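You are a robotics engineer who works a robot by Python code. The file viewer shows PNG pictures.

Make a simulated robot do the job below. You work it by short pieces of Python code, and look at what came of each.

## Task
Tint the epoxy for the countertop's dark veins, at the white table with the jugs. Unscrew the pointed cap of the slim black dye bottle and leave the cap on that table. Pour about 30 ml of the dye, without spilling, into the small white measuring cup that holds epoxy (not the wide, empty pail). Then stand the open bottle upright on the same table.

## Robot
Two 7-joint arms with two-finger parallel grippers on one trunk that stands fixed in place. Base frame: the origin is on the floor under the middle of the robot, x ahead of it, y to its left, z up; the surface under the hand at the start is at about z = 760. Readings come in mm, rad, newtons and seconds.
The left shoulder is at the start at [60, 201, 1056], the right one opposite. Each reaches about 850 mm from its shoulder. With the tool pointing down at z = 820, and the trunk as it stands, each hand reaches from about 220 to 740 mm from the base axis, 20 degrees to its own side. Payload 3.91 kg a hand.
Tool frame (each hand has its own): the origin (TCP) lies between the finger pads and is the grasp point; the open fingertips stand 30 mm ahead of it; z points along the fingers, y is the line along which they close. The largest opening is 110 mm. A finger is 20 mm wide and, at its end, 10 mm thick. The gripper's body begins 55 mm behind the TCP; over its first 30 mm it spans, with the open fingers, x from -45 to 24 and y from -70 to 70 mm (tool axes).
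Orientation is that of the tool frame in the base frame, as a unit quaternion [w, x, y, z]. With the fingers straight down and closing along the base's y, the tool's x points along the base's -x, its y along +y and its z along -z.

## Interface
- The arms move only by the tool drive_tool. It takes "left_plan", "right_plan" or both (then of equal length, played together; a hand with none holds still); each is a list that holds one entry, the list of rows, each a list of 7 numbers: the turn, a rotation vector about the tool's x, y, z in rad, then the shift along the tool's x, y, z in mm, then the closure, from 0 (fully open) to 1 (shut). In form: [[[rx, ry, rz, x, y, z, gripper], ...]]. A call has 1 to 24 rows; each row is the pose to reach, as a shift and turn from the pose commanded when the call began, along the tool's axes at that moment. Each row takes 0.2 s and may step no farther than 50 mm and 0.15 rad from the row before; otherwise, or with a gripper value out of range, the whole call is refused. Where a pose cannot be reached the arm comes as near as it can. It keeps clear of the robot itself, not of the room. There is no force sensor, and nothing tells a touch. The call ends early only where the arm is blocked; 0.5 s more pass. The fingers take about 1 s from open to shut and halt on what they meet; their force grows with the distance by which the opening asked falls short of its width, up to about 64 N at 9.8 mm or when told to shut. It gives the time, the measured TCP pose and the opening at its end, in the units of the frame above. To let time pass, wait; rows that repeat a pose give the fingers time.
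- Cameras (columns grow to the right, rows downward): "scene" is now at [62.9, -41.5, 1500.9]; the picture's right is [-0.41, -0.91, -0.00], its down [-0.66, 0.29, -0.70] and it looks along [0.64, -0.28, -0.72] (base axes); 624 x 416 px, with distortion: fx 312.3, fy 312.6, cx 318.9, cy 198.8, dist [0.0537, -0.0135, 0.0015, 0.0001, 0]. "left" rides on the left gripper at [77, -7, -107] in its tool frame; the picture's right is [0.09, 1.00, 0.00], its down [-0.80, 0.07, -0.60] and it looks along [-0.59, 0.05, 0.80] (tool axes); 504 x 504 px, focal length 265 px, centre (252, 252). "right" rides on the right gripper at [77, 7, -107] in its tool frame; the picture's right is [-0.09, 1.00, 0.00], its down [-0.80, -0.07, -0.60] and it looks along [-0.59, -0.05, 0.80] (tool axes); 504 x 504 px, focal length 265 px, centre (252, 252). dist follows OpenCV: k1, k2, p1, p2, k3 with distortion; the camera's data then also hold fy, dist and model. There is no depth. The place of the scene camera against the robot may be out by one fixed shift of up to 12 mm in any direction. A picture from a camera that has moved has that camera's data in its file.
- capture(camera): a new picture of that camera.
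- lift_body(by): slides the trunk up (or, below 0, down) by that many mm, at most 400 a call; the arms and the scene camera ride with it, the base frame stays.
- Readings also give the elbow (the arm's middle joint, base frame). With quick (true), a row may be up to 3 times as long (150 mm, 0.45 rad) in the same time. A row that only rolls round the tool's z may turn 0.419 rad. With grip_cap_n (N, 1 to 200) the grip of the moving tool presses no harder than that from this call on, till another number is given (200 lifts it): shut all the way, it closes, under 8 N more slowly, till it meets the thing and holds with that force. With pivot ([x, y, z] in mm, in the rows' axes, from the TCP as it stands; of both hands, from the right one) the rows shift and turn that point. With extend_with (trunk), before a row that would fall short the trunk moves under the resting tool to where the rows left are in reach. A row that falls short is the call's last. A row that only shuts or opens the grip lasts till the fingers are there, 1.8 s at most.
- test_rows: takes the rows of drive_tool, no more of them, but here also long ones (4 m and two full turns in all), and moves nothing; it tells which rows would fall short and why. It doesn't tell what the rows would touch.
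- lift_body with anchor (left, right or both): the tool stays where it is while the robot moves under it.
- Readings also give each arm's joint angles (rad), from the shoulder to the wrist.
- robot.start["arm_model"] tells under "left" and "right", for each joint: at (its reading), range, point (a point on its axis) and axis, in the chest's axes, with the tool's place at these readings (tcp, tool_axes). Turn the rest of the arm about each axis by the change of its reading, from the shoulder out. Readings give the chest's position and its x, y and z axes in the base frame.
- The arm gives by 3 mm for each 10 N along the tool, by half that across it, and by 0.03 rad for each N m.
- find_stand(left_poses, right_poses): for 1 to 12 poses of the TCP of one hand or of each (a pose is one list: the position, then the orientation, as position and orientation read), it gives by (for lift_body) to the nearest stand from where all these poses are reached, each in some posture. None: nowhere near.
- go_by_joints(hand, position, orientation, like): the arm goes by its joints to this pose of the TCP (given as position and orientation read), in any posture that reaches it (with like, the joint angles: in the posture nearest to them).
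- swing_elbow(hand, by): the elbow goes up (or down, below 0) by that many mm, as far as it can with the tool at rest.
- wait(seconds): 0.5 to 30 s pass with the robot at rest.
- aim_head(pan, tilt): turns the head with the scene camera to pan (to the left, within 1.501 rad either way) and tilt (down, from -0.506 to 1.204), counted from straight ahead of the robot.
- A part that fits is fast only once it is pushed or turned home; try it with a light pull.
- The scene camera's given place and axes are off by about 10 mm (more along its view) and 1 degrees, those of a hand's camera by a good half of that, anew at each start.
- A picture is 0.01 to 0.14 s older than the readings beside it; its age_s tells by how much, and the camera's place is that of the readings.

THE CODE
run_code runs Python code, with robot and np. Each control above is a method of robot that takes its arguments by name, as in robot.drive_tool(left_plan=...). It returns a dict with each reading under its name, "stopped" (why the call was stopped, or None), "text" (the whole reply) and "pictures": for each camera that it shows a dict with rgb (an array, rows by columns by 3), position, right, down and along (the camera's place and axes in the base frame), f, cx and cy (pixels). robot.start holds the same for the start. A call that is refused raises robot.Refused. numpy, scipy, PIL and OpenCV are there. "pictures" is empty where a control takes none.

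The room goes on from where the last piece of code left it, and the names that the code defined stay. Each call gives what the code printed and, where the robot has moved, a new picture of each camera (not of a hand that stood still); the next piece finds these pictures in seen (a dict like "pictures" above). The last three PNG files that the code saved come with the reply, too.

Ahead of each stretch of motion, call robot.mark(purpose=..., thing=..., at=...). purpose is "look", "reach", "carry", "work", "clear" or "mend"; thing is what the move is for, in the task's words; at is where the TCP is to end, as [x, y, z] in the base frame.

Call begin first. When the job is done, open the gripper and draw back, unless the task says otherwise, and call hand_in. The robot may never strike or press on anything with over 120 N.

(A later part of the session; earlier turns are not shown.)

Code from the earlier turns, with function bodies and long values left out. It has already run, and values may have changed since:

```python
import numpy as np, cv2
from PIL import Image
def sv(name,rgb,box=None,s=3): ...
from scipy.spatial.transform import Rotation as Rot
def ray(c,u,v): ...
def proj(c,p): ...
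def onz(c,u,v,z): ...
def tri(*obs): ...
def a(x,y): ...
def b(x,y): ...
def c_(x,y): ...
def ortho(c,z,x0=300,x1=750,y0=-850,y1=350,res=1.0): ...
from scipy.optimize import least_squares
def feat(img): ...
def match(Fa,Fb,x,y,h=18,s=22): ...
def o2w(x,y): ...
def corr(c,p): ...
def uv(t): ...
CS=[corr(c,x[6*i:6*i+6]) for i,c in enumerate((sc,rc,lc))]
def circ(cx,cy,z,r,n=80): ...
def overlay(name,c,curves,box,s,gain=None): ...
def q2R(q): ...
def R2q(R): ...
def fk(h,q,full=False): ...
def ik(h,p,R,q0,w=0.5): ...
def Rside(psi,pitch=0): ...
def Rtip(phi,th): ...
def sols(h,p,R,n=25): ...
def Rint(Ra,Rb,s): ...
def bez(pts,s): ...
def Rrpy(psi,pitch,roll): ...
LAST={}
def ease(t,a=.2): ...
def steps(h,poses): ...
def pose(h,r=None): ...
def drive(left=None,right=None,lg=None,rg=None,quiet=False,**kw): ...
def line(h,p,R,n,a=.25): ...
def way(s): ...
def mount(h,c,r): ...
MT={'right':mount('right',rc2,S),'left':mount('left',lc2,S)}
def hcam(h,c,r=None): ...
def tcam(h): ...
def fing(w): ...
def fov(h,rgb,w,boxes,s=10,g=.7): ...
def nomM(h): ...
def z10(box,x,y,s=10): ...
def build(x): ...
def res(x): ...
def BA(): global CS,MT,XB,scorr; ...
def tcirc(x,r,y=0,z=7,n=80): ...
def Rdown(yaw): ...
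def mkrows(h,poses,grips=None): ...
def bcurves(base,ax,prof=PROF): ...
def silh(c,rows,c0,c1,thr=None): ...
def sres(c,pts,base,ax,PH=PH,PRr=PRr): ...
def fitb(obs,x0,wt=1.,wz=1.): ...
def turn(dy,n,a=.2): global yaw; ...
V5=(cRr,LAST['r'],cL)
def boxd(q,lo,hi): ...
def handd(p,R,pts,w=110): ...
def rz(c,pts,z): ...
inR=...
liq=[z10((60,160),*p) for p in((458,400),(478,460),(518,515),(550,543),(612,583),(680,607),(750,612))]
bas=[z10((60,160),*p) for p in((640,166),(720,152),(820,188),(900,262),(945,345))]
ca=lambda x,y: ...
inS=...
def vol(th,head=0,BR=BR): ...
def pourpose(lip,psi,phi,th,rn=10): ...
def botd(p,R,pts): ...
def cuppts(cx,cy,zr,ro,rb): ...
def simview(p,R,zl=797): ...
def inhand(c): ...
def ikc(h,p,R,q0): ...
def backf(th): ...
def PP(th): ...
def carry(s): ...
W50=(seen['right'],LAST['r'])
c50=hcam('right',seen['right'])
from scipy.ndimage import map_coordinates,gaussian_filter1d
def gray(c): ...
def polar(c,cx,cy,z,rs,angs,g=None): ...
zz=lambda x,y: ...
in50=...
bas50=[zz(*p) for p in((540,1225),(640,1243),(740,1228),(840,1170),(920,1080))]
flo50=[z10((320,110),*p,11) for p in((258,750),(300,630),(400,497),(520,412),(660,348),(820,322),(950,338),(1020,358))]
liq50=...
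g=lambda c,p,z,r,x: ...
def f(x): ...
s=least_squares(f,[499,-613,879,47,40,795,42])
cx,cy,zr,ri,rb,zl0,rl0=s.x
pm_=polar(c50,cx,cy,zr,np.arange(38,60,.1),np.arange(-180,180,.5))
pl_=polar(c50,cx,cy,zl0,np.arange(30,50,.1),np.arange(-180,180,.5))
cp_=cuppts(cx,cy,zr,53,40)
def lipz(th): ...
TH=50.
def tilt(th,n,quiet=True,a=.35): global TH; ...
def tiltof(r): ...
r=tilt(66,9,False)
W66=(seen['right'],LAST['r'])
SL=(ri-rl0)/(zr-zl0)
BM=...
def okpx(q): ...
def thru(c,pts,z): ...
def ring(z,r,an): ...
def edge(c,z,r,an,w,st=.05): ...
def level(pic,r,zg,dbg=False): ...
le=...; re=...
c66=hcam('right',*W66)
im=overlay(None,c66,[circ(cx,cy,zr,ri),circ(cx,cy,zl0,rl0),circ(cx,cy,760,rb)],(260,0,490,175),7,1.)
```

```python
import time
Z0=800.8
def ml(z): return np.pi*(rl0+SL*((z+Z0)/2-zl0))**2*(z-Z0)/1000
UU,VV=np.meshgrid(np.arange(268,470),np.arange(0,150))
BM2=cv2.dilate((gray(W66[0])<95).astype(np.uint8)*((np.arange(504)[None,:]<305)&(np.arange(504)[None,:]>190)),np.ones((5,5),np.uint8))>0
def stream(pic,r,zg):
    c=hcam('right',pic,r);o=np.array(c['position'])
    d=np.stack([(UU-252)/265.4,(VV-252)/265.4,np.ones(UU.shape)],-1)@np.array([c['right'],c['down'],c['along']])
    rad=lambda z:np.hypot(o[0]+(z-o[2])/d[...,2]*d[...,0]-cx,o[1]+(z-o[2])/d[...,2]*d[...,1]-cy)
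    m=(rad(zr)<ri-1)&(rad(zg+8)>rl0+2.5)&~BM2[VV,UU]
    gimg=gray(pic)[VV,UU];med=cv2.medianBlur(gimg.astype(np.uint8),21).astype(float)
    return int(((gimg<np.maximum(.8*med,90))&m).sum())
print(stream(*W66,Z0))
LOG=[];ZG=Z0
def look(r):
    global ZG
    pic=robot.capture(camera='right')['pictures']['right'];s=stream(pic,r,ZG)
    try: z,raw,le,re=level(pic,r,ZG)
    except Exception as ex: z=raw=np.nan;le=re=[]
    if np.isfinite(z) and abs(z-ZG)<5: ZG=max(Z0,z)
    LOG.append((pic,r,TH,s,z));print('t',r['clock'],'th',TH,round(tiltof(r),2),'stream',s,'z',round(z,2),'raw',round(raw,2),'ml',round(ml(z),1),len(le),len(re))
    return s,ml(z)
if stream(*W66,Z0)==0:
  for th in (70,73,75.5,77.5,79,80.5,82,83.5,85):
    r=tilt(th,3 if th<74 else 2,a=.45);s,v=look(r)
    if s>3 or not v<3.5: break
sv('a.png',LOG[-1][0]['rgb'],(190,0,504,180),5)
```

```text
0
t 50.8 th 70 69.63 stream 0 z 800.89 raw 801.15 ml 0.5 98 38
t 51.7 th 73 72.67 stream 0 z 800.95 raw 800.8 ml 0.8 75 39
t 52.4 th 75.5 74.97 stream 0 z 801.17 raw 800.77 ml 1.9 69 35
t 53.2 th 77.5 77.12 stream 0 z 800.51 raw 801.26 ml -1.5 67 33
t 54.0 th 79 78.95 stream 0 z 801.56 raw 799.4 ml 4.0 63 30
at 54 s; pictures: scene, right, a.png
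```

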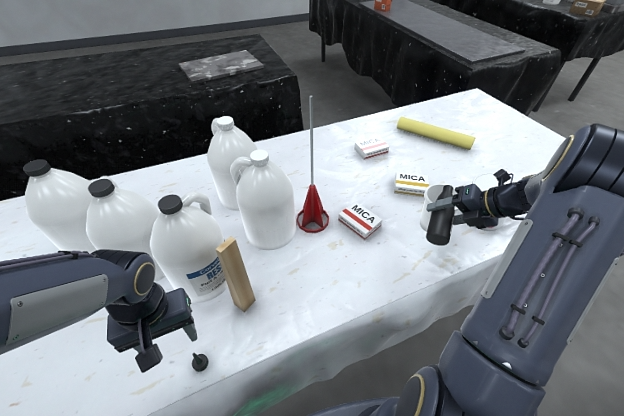

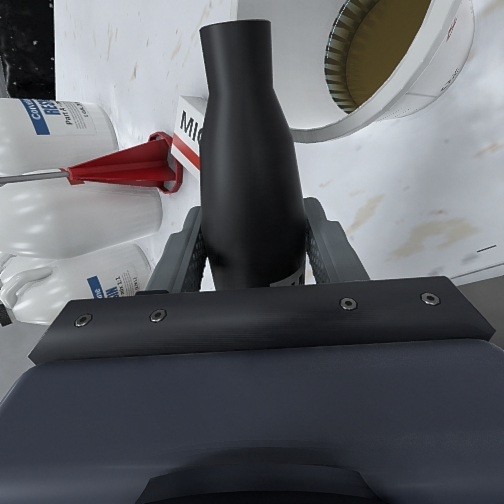

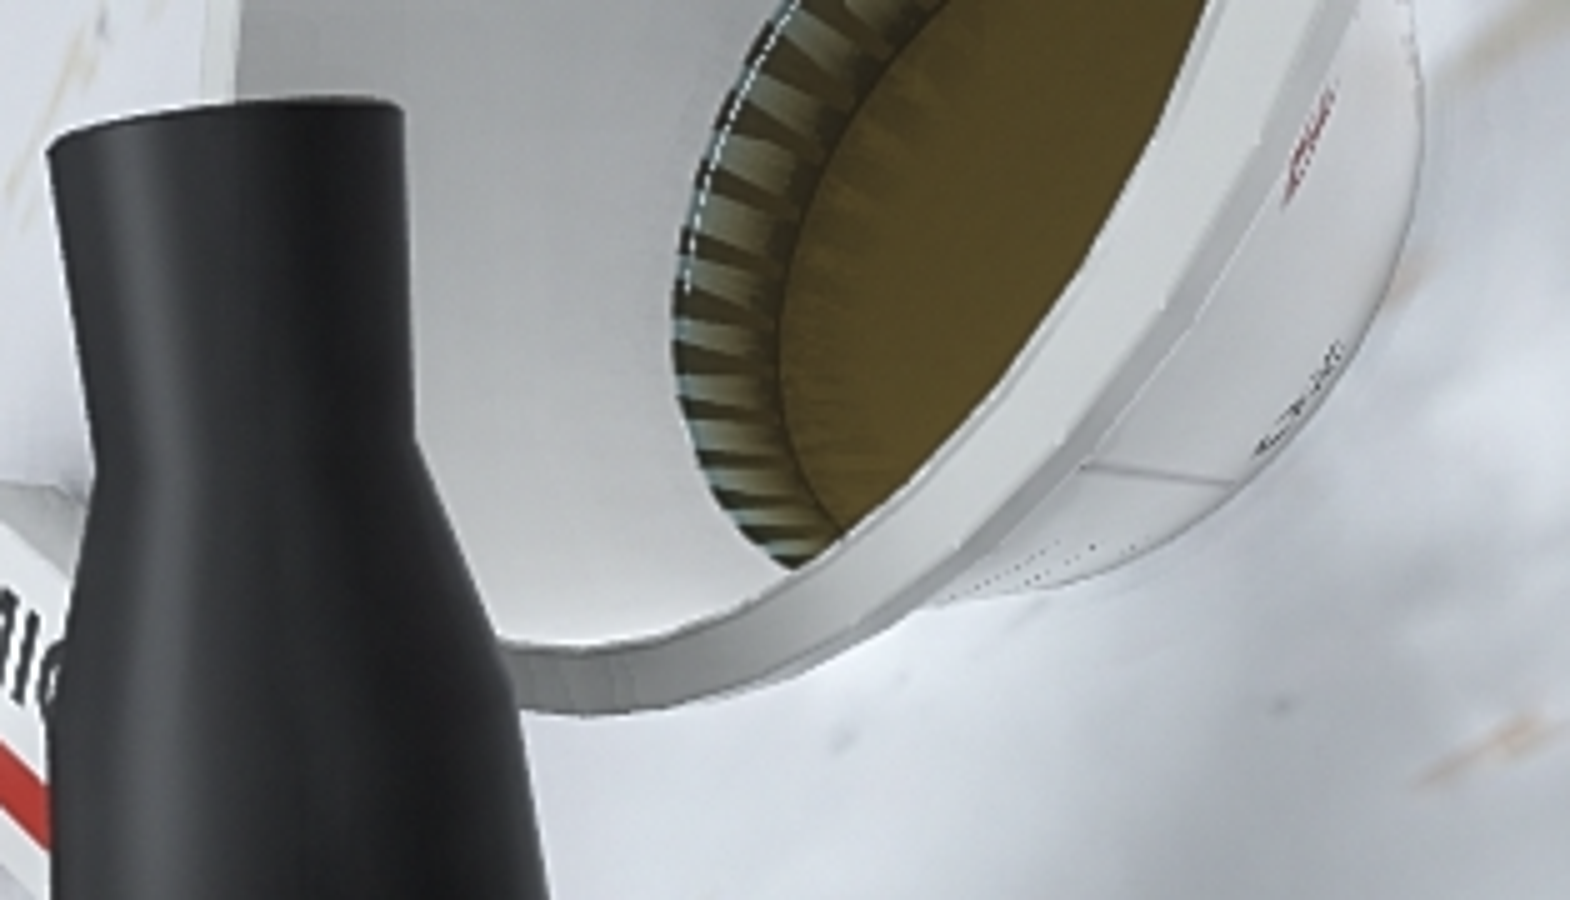

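```python
FR=[W50,W66]+[(l[0],l[1]) for l in LOG]
BX=(340,600,-680,-380)
def ort(c): return ortho(c,760,*BX,.5)
ims=[ort(hcam('right',*W)) for W in (FR[1],FR[3],FR[-1])]
Image.fromarray(np.clip((np.hstack(ims).astype(float)-120)*2,0,255).astype(np.uint8)).save('a.png')
for W in FR:
    p,R=pose('right',W[1]);c=W[0];t,M=mount('right',c,W[1]);print(t.round(2),np.degrees(Rot.from_matrix(M@nomM('right')[1].T).as_rotvec()).round(2),c['age_s'])
```

```text
[  77.27    7.74 -107.2 ] [-0.14  0.09  0.02] 0.024
[  78.12    6.66 -108.23] [-0.05  0.14 -0.09] 0.031
[  76.71    6.21 -107.4 ] [-0.07  0.1  -0.06] 0.027
[  76.53    7.74 -107.72] [-0.19  0.28  0.1 ] 0.022
[  78.29    7.82 -106.1 ] [-0.01  0.19  0.  ] 0.043
[  76.34    7.84 -107.68] [ 0.05  0.34 -0.09] 0.022
[  78.3     5.74 -106.6 ] [-0.18  0.09 -0.15] 0.018
at 54 s; pictures: a.png
```

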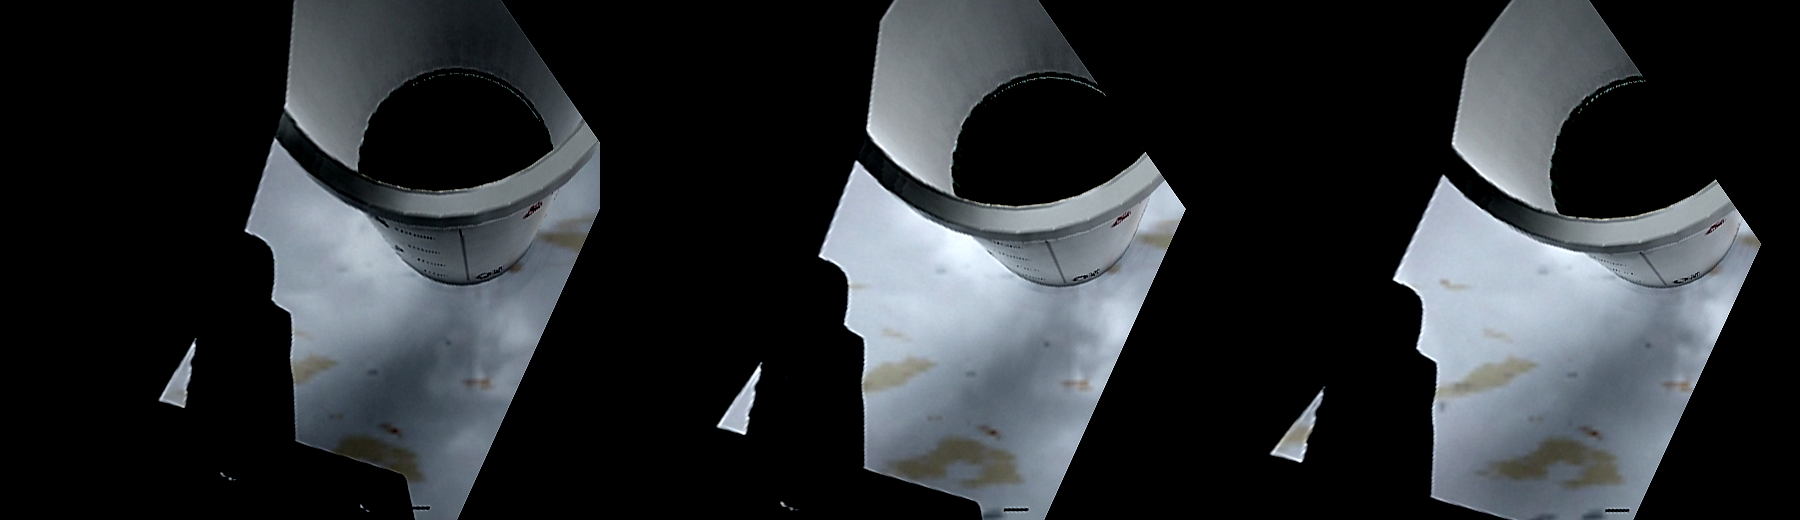

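```python
TP=np.array([[600-y*.5,-380-x*.5,760.] for x,y in((372,374),(448,345),(392,432),(305,373),(345,455),(400,465),(338,270),(296,333))])
HS=[14,14,16,24,26,26,14,16]
def patch(c,P_,h,ch):
    xs=(np.arange(-h,h+1)*.5);X,Y=np.meshgrid(P_[0]-xs,P_[1]-xs,indexing='ij')
    q=proj(c,np.stack([X.ravel(),Y.ravel(),np.full(X.size,760.)],1)).astype(np.float32)
    if q[:,0].max()>502 or q[:,1].min()<1 or q[:,1].max()>278: return None
    o=cv2.remap(ch,q[:,0].reshape(X.shape),q[:,1].reshape(X.shape),cv2.INTER_CUBIC)
    if o.min()<100: return None
    return cv2.GaussianBlur(o,(0,0),1.2)-cv2.GaussianBlur(o,(0,0),7,borderType=cv2.BORDER_REFLECT)
def avgcam(pic,r):
    c=hcam('right',pic,r);t,M=nomM('right');Rc=np.stack([pic['right'],pic['down'],pic['along']],1);Rt=Rot.from_matrix(Rc@M.T).as_matrix();pt=np.array(pic['position'])-Rt@t
    p,R=pose('right',r);p=(p+pt)/2;R=Rint(R,Rt,.5);t,M=MT['right'];c['position']=p+R@t;c['right'],c['down'],c['along']=(R@M).T;return c
REFC=avgcam(*FR[-2]);chn=lambda c:np.asarray(c['rgb'])[...,2].astype(np.float32)
TM=[patch(REFC,p,h,chn(REFC)) for p,h in zip(TP,HS)]
def level2(pic,r,zg,dbg=False):
    c=avgcam(pic,r);an=np.arange(-180,180,1.5);ch=chn(c);tp=[];tu=[]
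    for p,h,tm in zip(TP,HS,TM):
        w=patch(c,p,h+7,ch)
        if tm is None or w is None: continue
        rr=cv2.matchTemplate(w,tm[2:-2,2:-2].copy(),cv2.TM_CCOEFF_NORMED);_,m,_,(i,j)=cv2.minMaxLoc(rr)
        if m<.7 or i in(0,18) or j in(0,18): continue
        dx=(rr[j,i-1]-rr[j,i+1])/(2*(rr[j,i-1]-2*rr[j,i]+rr[j,i+1]));dy=(rr[j-1,i]-rr[j+1,i])/(2*(rr[j-1,i]-2*rr[j,i]+rr[j+1,i]))
        tp.append(p);tu.append(proj(c,p-[.5*(j-9+dy),.5*(i-9+dx),0])[0])
    tp=np.array(tp).reshape(-1,3);tu=np.array(tu).reshape(-1,2)
    Lp=ring(zg,rl0+SL*(zg-zl0),an);m=okpx(proj(c,Lp))&(thru(c,Lp,zr)<ri-3.5)
    le=edge(c,zg,rl0+SL*(zg-zl0),an[m],4.5)
    Rp=ring(zr,ri,an);m=okpx(proj(c,Rp))&(thru(c,Rp,zg)<rl0-4)
    re=edge(c,zr,ri,an[m],2.5)
    A=np.array([c['right'],c['down'],c['along']])
    rays=lambda p:np.stack([(p[:,0]-252)/265.4,(p[:,1]-252)/265.4,np.ones(len(p))],1)@A
    dl,dr,dt=rays(le),rays(re),rays(tu)
    hit=lambda d,o,z:o[:2]+((z-o[2])/d[:,2])[:,None]*d[:,:2]
    rad=lambda d,o,z:np.hypot(*(hit(d,o,z)-[cx,cy]).T)
    def f(x):
        o=np.array(c['position'])+x[:3];Q=Rot.from_rotvec(x[3:6]/300).as_matrix().T
        return np.r_[(rad(dl@Q,o,x[6])-rl0-SL*(x[6]-zl0))/1.0,(rad(dr@Q,o,zr)-ri+.2)/.4,(hit(dt@Q,o,760)-tp[:,:2]).ravel()/.15,x[:3]/.6,x[3:6]/.45]
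    s=least_squares(f,[0,0,0,0,0,0,zg],loss='soft_l1')
    if dbg: print('  n',len(le),len(re),len(tp),'off',s.x[:6].round(2),'rms',np.std(s.fun[:len(le)]).round(2))
    return s.x[6],len(tp),le,re
for W in FR[1:]+[(seen['right'],LAST['r'])]:
    t0=time.time();z=level2(*W,Z0,True)[0];print(round(tiltof(W[1]),1),round(z,2),round(time.time()-t0,2))
```

```text
n 103 39 4 off [ 0.05  1.18 -1.03 -0.68  0.03  0.41] rms 0.36
65.7 800.85 0.05
  n 98 38 4 off [ 0.03  0.54 -0.31 -0.39  0.07  0.2 ] rms 0.33
69.6 801.0 0.02
  n 76 39 7 off [ 1.01  0.84 -0.13 -1.4  -0.35  0.5 ] rms 0.33
72.7 800.91 0.03
  n 70 36 8 off [ 0.21  0.96  0.14 -1.06  0.17  0.39] rms 0.36
75.0 800.83 0.03
  n 67 33 8 off [-0.01  0.79 -0.38 -0.68 -0.08  0.26] rms 0.36
77.1 800.64 0.02
  n 65 31 8 off [ 0.81  1.28  0.06 -1.3   0.16  0.55] rms 0.36
78.9 800.88 0.03
  n 65 31 8 off [ 0.83  1.27  0.01 -1.3   0.16  0.54] rms 0.36
78.9 800.85 0.03
at 54 s; pictures: none, as the robot has not moved
```

```python
Z0=800.85;ZG=Z0
def look(r):
    global ZG
    pic=robot.capture(camera='right')['pictures']['right'];s=stream(pic,r,ZG)
    try: z,nt,le,re=level2(pic,r,ZG)
    except Exception as ex: z=np.nan;nt=0;le=re=[]
    if np.isfinite(z) and abs(z-ZG)<5: ZG=max(Z0,z)
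    LOG.append((pic,r,TH,s,z));print('t',r['clock'],'th',TH,round(tiltof(r),2),'stream',s,'z',round(z,2),'ml',round(ml(z),1),len(le),len(re),nt)
    return s,ml(z)
for th in np.arange(80.25,92,1.25):
    r=tilt(float(th),2,a=.45);s,v=look(r)
    if s>3 or not v<3: break
if v>20: r=tilt(TH-7,2);look(r)
sv('a.png',LOG[-1][0]['rgb'],(190,0,504,180),5)
```

```text
t 55.3 th 80.25 79.93 stream 0 z 800.67 ml -1.0 62 29 8
t 56.2 th 81.5 81.15 stream 0 z 800.6 ml -1.3 60 27 7
t 57.1 th 82.75 82.47 stream 0 z 800.68 ml -0.9 58 25 7
t 57.9 th 84.0 83.56 stream 0 z 800.76 ml -0.5 55 24 7
t 59.0 th 85.25 85.35 stream 290 z 800.54 ml -1.7 55 22 7
at 59 s; pictures: scene, right, a.png
```

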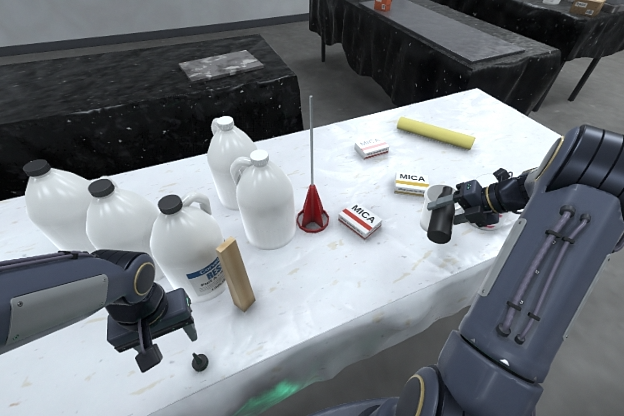

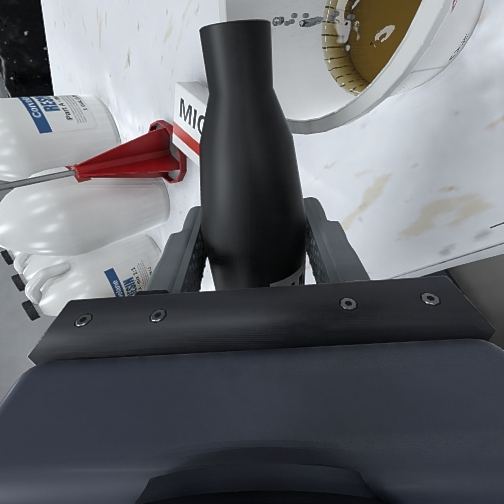

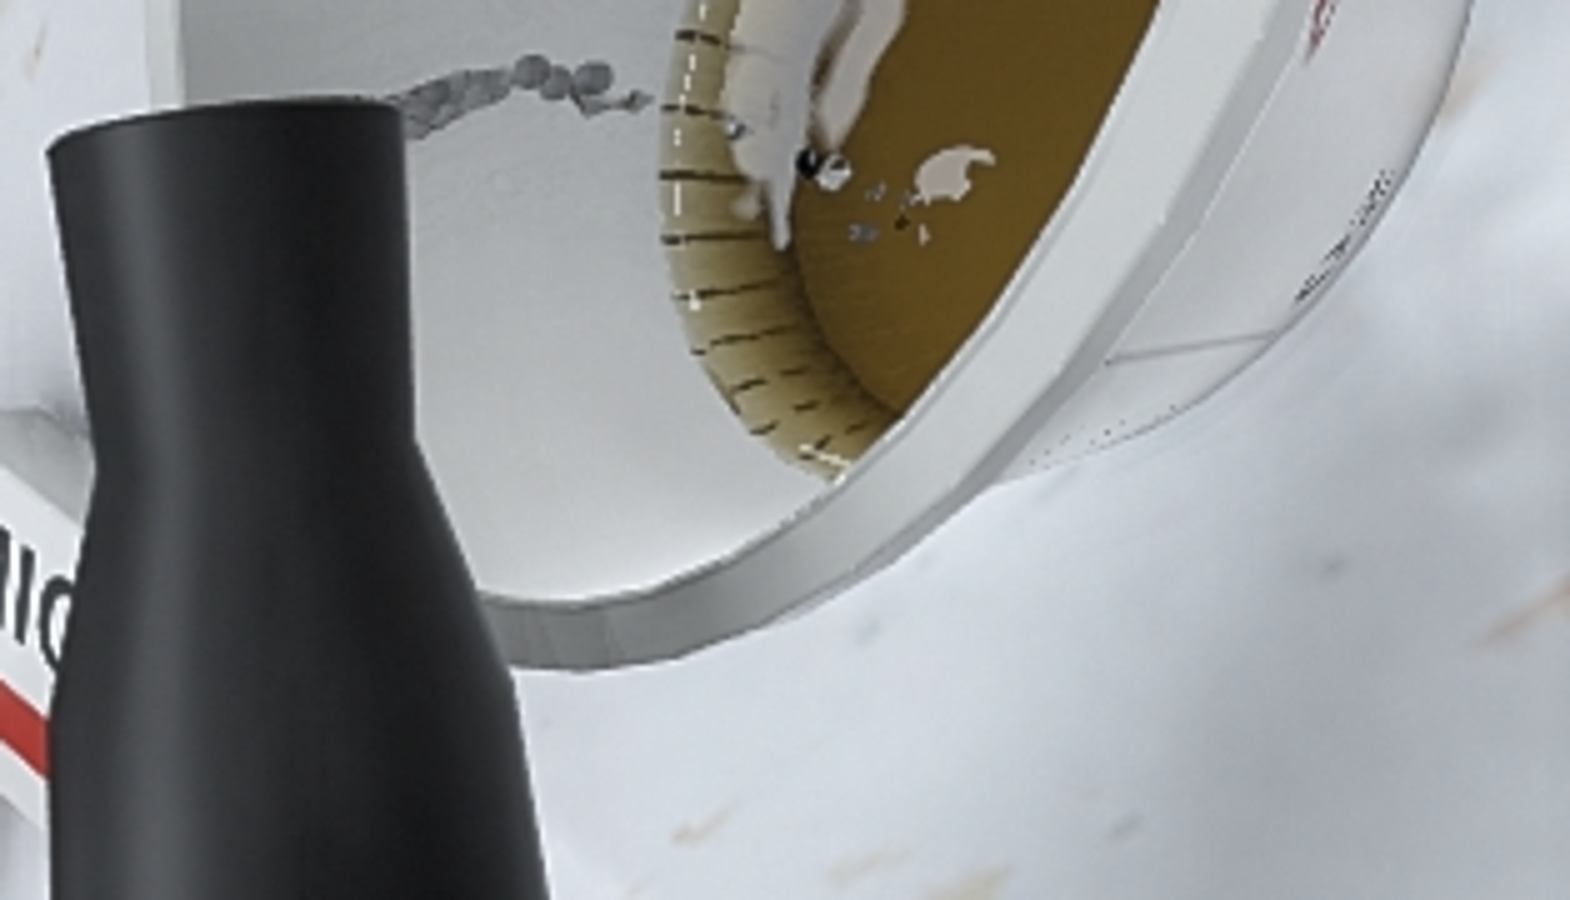

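```python
r=robot.wait(seconds=.5);LAST['r']=r
s,v=look(r)
k=LOG[-1][0]
Image.fromarray(np.hstack([q['rgb'][:140,260:440] for q in (LOG[-3][0],seen['right'],k)]).astype(np.uint8)).resize((2160,560),Image.BICUBIC).save('b.png')
sv('a.png',k['rgb'],(260,0,440,140),8)
```

```text
t 61.9 th 85.25 85.35 stream 98 z 801.63 ml 4.1 49 22 7
at 62 s; pictures: scene, a.png
```

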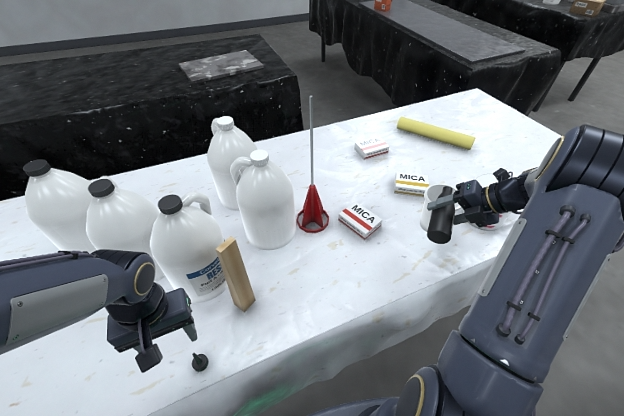

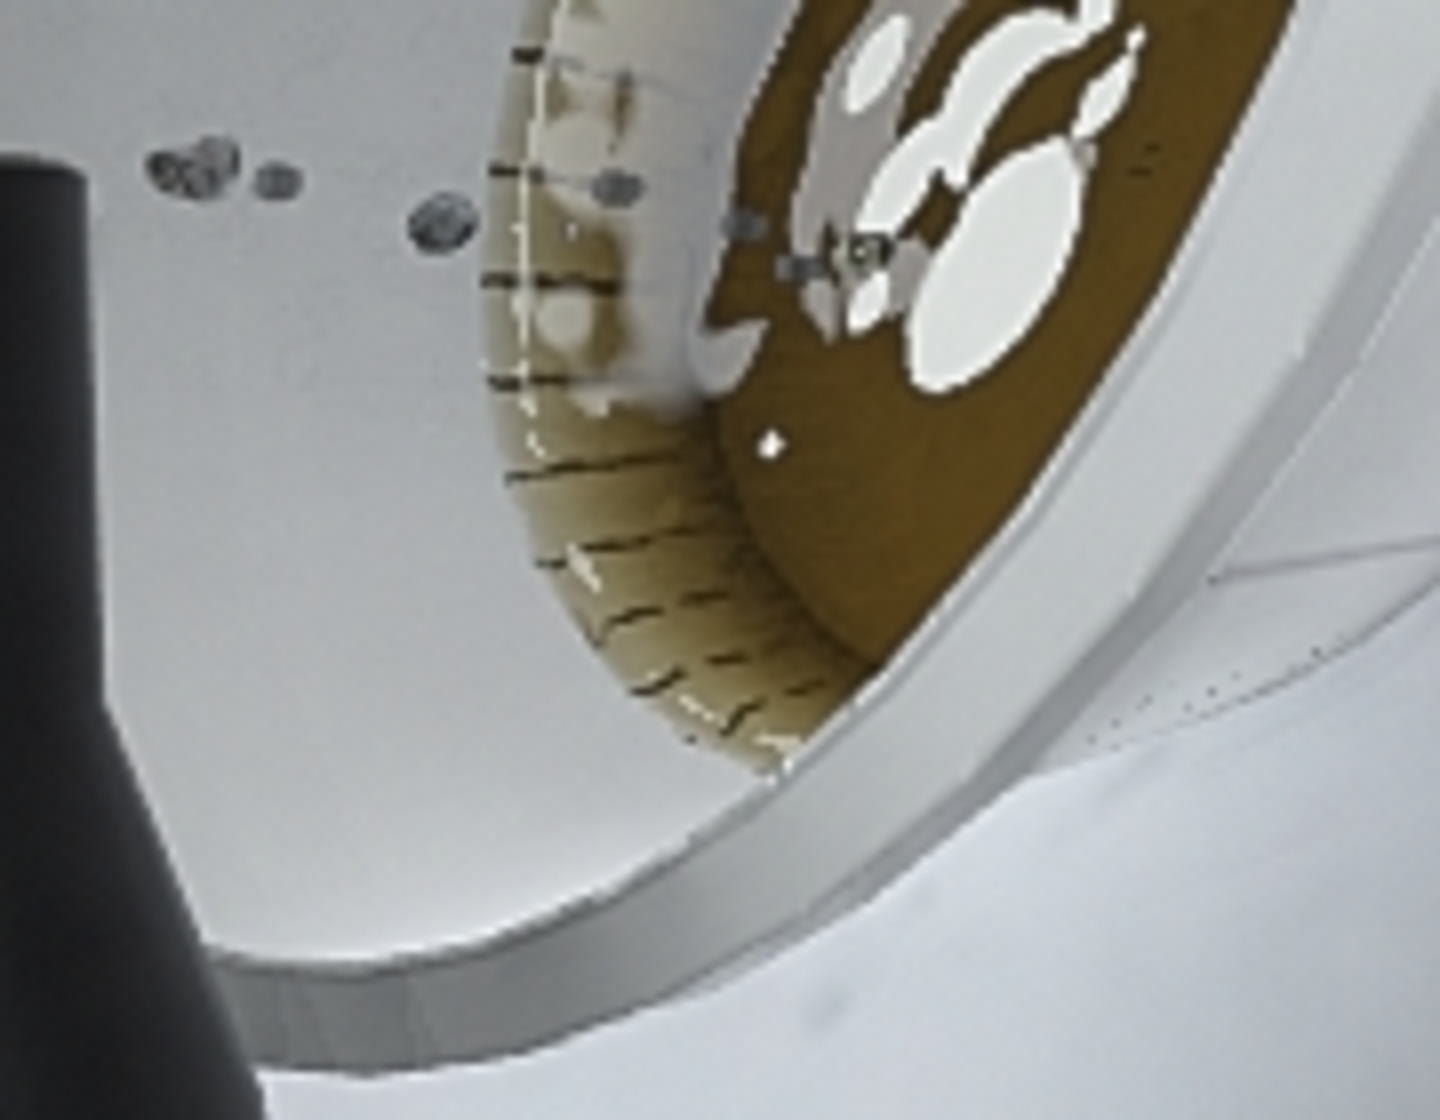

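```python
def campose(pic,r,zg):
    c=avgcam(pic,r);an=np.arange(-180,180,1.5);ch=chn(c);tp=[];tu=[]
    for p,h,tm in zip(TP,HS,TM):
        w=patch(c,p,h+7,ch)
        if tm is None or w is None: continue
        rr=cv2.matchTemplate(w,tm[2:-2,2:-2].copy(),cv2.TM_CCOEFF_NORMED);_,m,_,(i,j)=cv2.minMaxLoc(rr)
        if m<.7 or i in(0,18) or j in(0,18): continue
        dx=(rr[j,i-1]-rr[j,i+1])/(2*(rr[j,i-1]-2*rr[j,i]+rr[j,i+1]));dy=(rr[j-1,i]-rr[j+1,i])/(2*(rr[j-1,i]-2*rr[j,i]+rr[j+1,i]))
        tp.append(p);tu.append(proj(c,p-[.5*(j-9+dy),.5*(i-9+dx),0])[0])
    tp=np.array(tp).reshape(-1,3);tu=np.array(tu).reshape(-1,2)
    Rp=ring(zr,ri,an);m=okpx(proj(c,Rp))&(thru(c,Rp,zg)<rl0-6)
    re=edge(c,zr,ri,an[m],2.5).reshape(-1,2)
    A=np.array([c['right'],c['down'],c['along']])
    rays=lambda p:np.stack([(p[:,0]-252)/265.4,(p[:,1]-252)/265.4,np.ones(len(p))],1)@A
    dr,dt=rays(re),rays(tu)
    hit=lambda d,o,z:o[:2]+((z-o[2])/d[:,2])[:,None]*d[:,:2]
    def f(x):
        o=np.array(c['position'])+x[:3];Q=Rot.from_rotvec(x[3:6]/300).as_matrix().T
        return np.r_[(np.hypot(*(hit(dr@Q,o,zr)-[cx,cy]).T)-ri+.2)/.4,(hit(dt@Q,o,760)-tp[:,:2]).ravel()/.15,x[:3]/.6,x[3:6]/.45]
    x=least_squares(f,np.zeros(6),loss='soft_l1').x
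    return corr(c,np.r_[x[:3],x[3:]/300]),len(tp),len(re)
ZS=np.arange(793,816,.1);AN=np.arange(32,92,.75)
def wallmap(c,an=AN):
    A,Z=np.meshgrid(np.radians(an),ZS,indexing='ij');Rr_=rl0+SL*(Z-zl0)
    q=proj(c,np.stack([(cx+Rr_*np.cos(A)).ravel(),(cy+Rr_*np.sin(A)).ravel(),Z.ravel()],1))
    return map_coordinates(np.asarray(c['rgb'])[...,2].astype(float),[q[:,1],q[:,0]],order=1,cval=np.nan).reshape(A.shape)
def level3(pic,r,zg,ret=False):
    c,nt,nr=campose(pic,r,zg);M=wallmap(c);M=M[~np.isnan(M).any(1)]
    M=M/np.median(M[:,-35:],axis=1)[:,None];pf=np.median(M,0)
    k=np.where(pf<.9)[0][-1];lo=pf[max(0,k-22):k+1].min();m=(1+lo)/2;k=np.where(pf<m)[0][-1]
    z=ZS[k]+.1*(m-pf[k])/(pf[k+1]-pf[k])
    return (z,nt,len(M),M,pf) if ret else (z,nt,len(M))
ims=[]
for l in LOG[3:]+[(seen['right'],LOG[-1][1],0,0,0)][:0]:
    z,nt,na,M,pf=level3(l[0],l[1],Z0,True);print(l[1]['clock'],round(z,2),nt,na,pf[50:125:5].round(2))
    ims.append(cv2.resize(np.clip(M.T[::-1]*200,0,255).astype(np.uint8),(200,690)))
Image.fromarray(np.hstack(ims)).save('c.png')
r=robot.wait(seconds=.5);LAST['r']=r;s,v=look(r);print(level3(LOG[-1][0],r,ZG))
sv('a.png',LOG[-1][0]['rgb'],(260,0,440,140),6)
```

```text
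53.2 800.15 8 80 [0.49 0.46 0.46 0.55 0.69 0.8  0.91 1.   1.01 1.   1.   0.99 0.99 0.98 0.98]
54.0 800.36 8 80 [0.54 0.51 0.45 0.51 0.63 0.74 0.86 0.95 1.   1.01 1.   0.99 0.98 0.98 0.98]
55.3 800.36 8 80 [0.59 0.51 0.45 0.53 0.62 0.77 0.88 0.97 1.   1.   0.99 0.98 0.98 0.98 0.98]
56.2 800.27 7 80 [0.51 0.5  0.46 0.56 0.66 0.78 0.91 0.98 1.   1.   0.99 0.98 0.98 0.98 0.98]
57.1 800.41 7 80 [0.54 0.51 0.45 0.55 0.63 0.75 0.87 0.97 1.   1.   0.99 0.99 0.98 0.98 0.98]
57.9 800.42 7 80 [0.58 0.53 0.46 0.45 0.6  0.72 0.84 0.95 0.99 1.   0.99 0.98 0.98 0.98 0.98]
59.0 800.81 7 80 [0.68 0.69 0.71 0.73 0.77 0.82 0.87 0.92 0.96 0.98 0.99 0.99 0.99 0.99 0.99]
61.9 802.64 7 80 [0.67 0.65 0.66 0.67 0.68 0.7  0.73 0.77 0.81 0.85 0.9  0.94 0.98 0.99 0.99]
t 64.8 th 85.25 85.35 stream 32 z 801.66 ml 4.3 46 22 7
(np.float64(802.6250310168797), 7, 80)
at 65 s; pictures: scene, c.png, a.png
```

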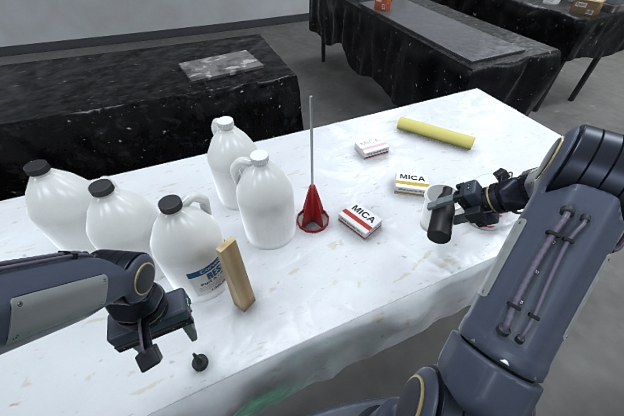

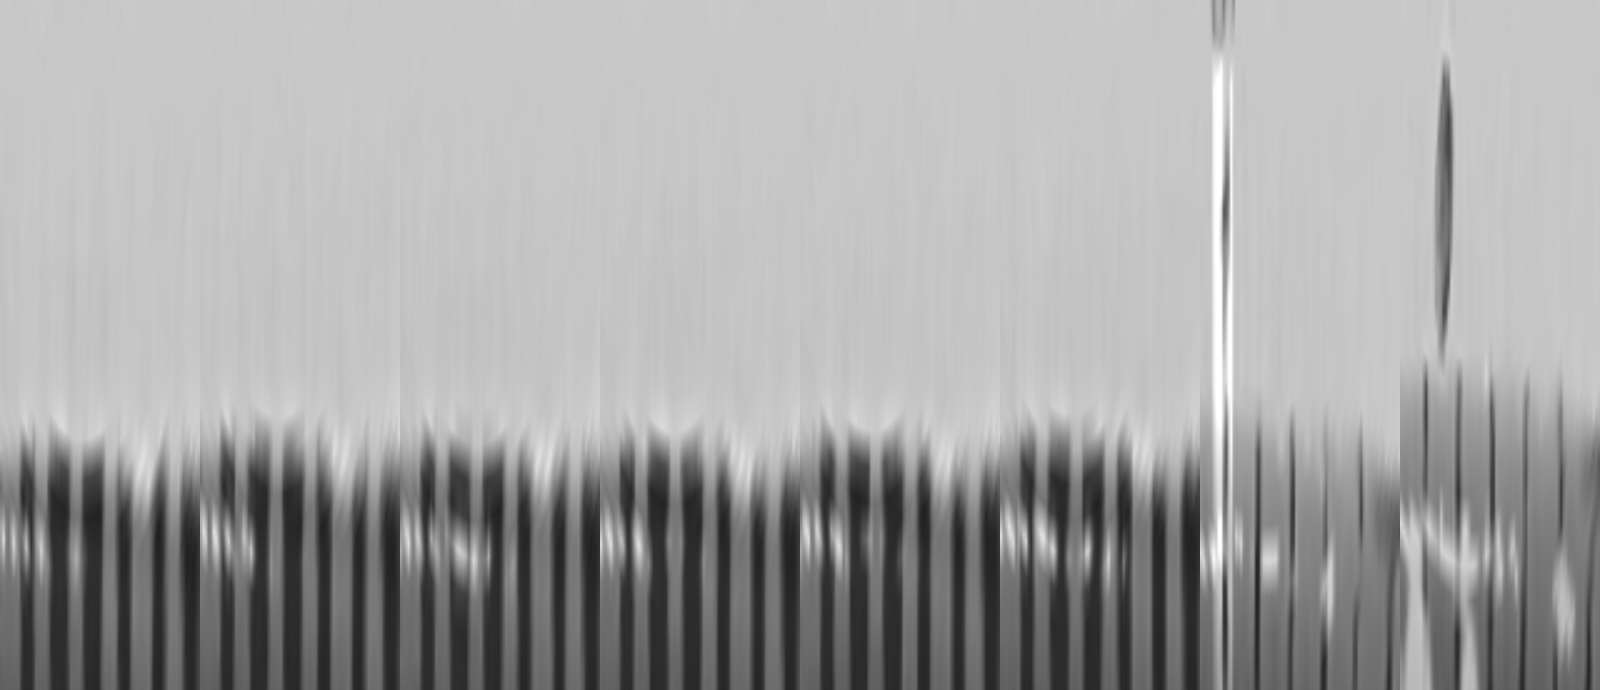

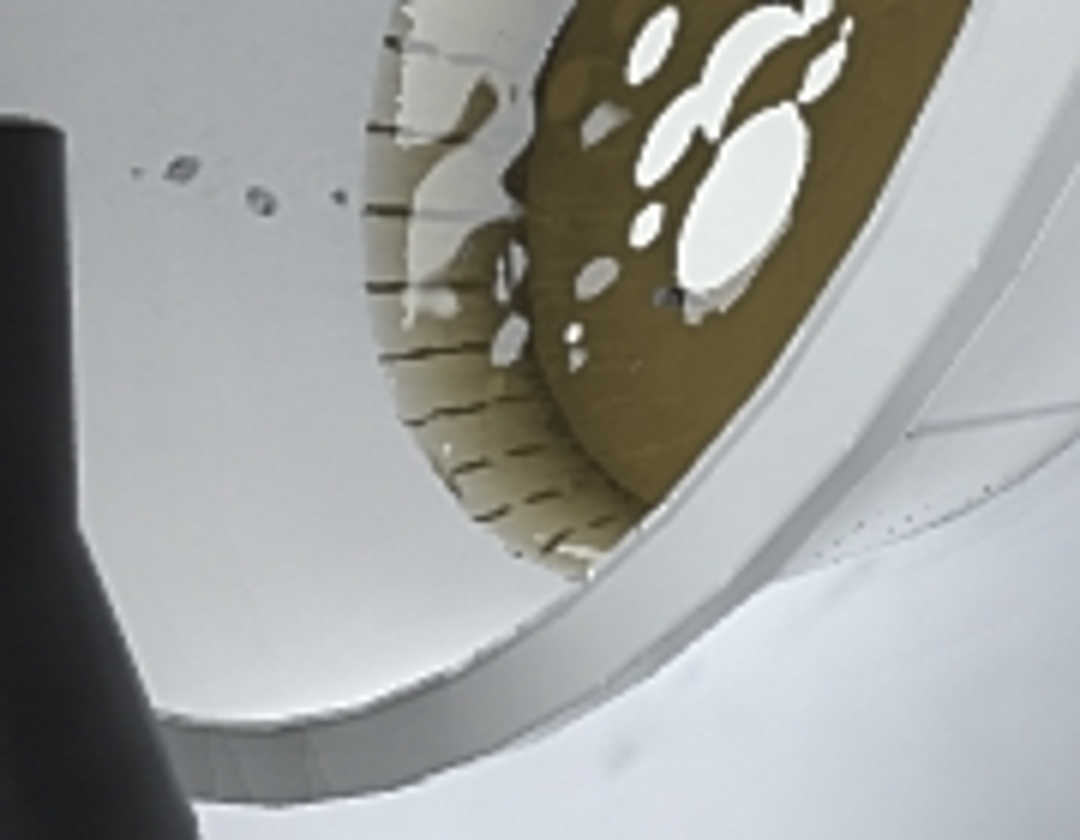

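```python
Z0=800.5
def truetilt(c):
    R=np.stack([c['right'],c['down'],c['along']],1)@MT['right'][1].T;return float(np.degrees(np.arccos(R[2,0]/np.linalg.norm(R[:,0]))))
def look(r):
    global ZG
    pic=robot.capture(camera='right')['pictures']['right'];s=stream(pic,r,ZG)
    try: z,nt,na=level3(pic,r,ZG)
    except Exception as ex: z=np.nan;nt=na=0
    if np.isfinite(z) and abs(z-ZG)<5: ZG=max(Z0,z)
    LOG.append((pic,r,TH,s,z));print('t',r['clock'],'th',TH,round(tiltof(r),2),'stream',s,'z',round(z,2),'ml',round(ml(z),1),nt,na)
    return s,ml(z)
n0=len(LOG)
r=tilt(86.5,3,a=.45);s,v=look(r)
for i in range(6):
    if v>28.5: r=tilt(78,3);look(r);break
    r=robot.wait(seconds=.5);LAST['r']=r;s,v=look(r)
Image.fromarray(np.hstack([l[0]['rgb'][:130,262:422] for l in LOG[n0::2]]).astype(np.uint8)).resize((480*len(LOG[n0::2]),390),Image.BICUBIC).save('d.png')
print([round(truetilt(campose(l[0],l[1],802)[0]),2) for l in LOG[7:]])
```

```text
t 68.1 th 86.5 86.48 stream 68 z 803.11 ml 13.9 6 80
t 68.7 th 86.5 86.48 stream 95 z 803.37 ml 15.3 6 80
t 69.3 th 86.5 86.48 stream 108 z 803.97 ml 18.5 6 80
t 70.0 th 86.5 86.48 stream 95 z 804.01 ml 18.7 6 80
t 70.6 th 86.5 86.48 stream 117 z 804.01 ml 18.7 6 80
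t 71.2 th 86.5 86.48 stream 94 z 804.51 ml 21.3 6 80
t 71.8 th 86.5 86.48 stream 3 z 803.98 ml 18.5 6 80
[82.25, 83.33, 85.18, 85.18, 85.18, 86.33, 86.33, 86.33, 86.35, 86.33, 86.35, 86.33]
at 72 s; pictures: scene, d.png
```

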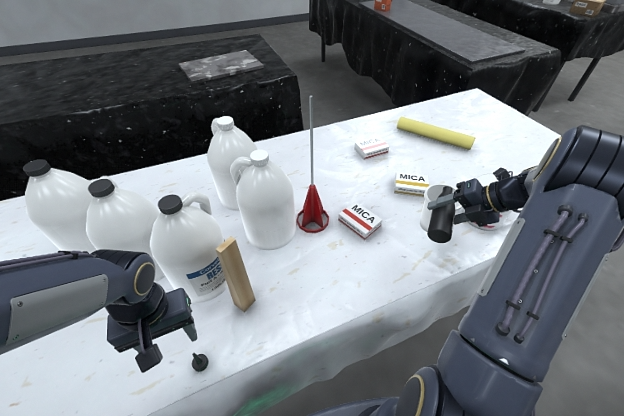

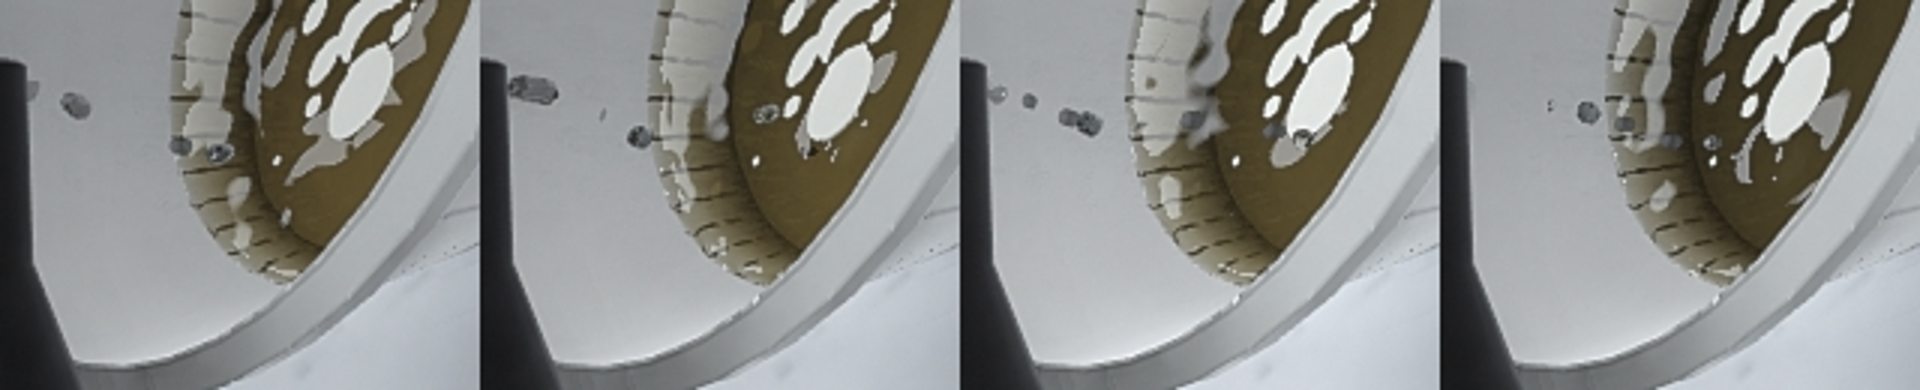

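```python
n0=len(LOG)
s,v=look(LAST['r'])
r=tilt(87.5,2,a=.45);s,v=look(r);vs=[v]
for i in range(12):
    if len(vs)>1 and np.mean(vs[-2:])>28.7: break
    r=robot.wait(seconds=.5);LAST['r']=r;s,v=look(r);vs.append(v)
done=np.mean(vs[-2:])>28.7
if done:
    r=tilt(78,4,a=.3);look(r)
Image.fromarray(np.hstack([l[0]['rgb'][:130,262:422] for l in LOG[-4:]]).astype(np.uint8)).resize((480*4,390),Image.BICUBIC).save('e.png')
```

```text
t 71.8 th 86.5 86.48 stream 47 z 804.8 ml 22.9 6 80
t 74.9 th 87.5 87.23 stream 33 z 805.4 ml 26.1 6 80
t 75.5 th 87.5 87.23 stream 87 z 805.56 ml 27.0 6 80
t 76.1 th 87.5 87.23 stream 96 z 805.6 ml 27.2 6 80
t 76.8 th 87.5 87.23 stream 50 z 805.3 ml 25.6 6 80
t 77.4 th 87.5 87.23 stream 52 z 805.84 ml 28.5 6 80
t 78.0 th 87.5 87.23 stream 82 z 806.22 ml 30.6 6 80
t 79.4 th 78 78.05 stream 0 z 806.33 ml 31.1 8 80
at 79 s; pictures: scene, right, e.png
```

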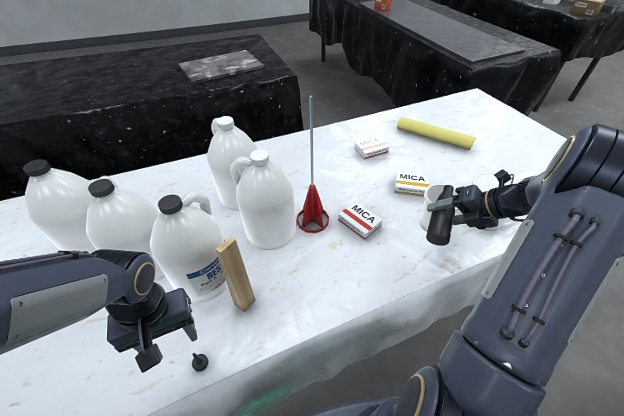

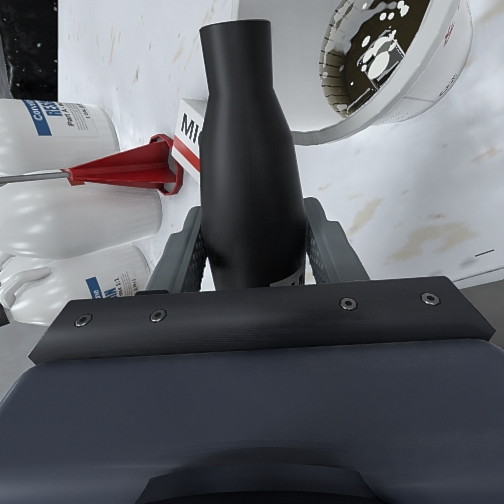

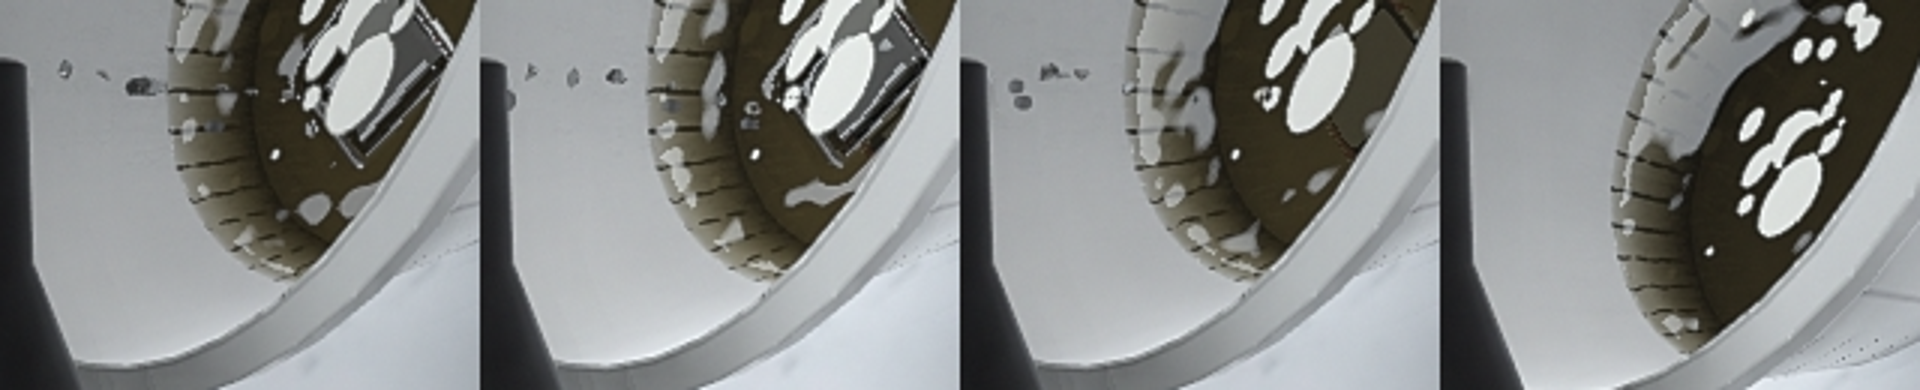

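```python
zs=[]
for i in range(5):
    r=robot.wait(seconds=.6);LAST['r']=r;s,v=look(r);zs.append(LOG[-1][4])
print(np.mean(zs),ml(np.mean(zs)),level2(LOG[-1][0],r,806.)[0])
cN=campose(LOG[-1][0],r,806)[0];cD=campose(LOG[3][0],LOG[3][1],801)[0]
rl=lambda z:rl0+SL*(z-zl0)
Image.fromarray(np.hstack([overlay(None,k,[circ(cx,cy,800.4,rl(800.4)),circ(cx,cy,806.1,rl(806.1))],(295,0,435,140),7) for k in(cD,cN)])).save('f.png')
```

```text
t 81.7 th 78 78.16 stream 0 z 806.76 ml 33.4 8 80
t 82.3 th 78 78.16 stream 0 z 806.67 ml 33.0 8 80
t 82.9 th 78 78.16 stream 0 z 806.74 ml 33.3 8 80
t 83.5 th 78 78.16 stream 0 z 806.77 ml 33.5 8 80
t 84.1 th 78 78.16 stream 0 z 806.68 ml 33.0 8 80
806.7226785847517 33.25299965791384 806.4777743851196
at 84 s; pictures: scene, f.png
```

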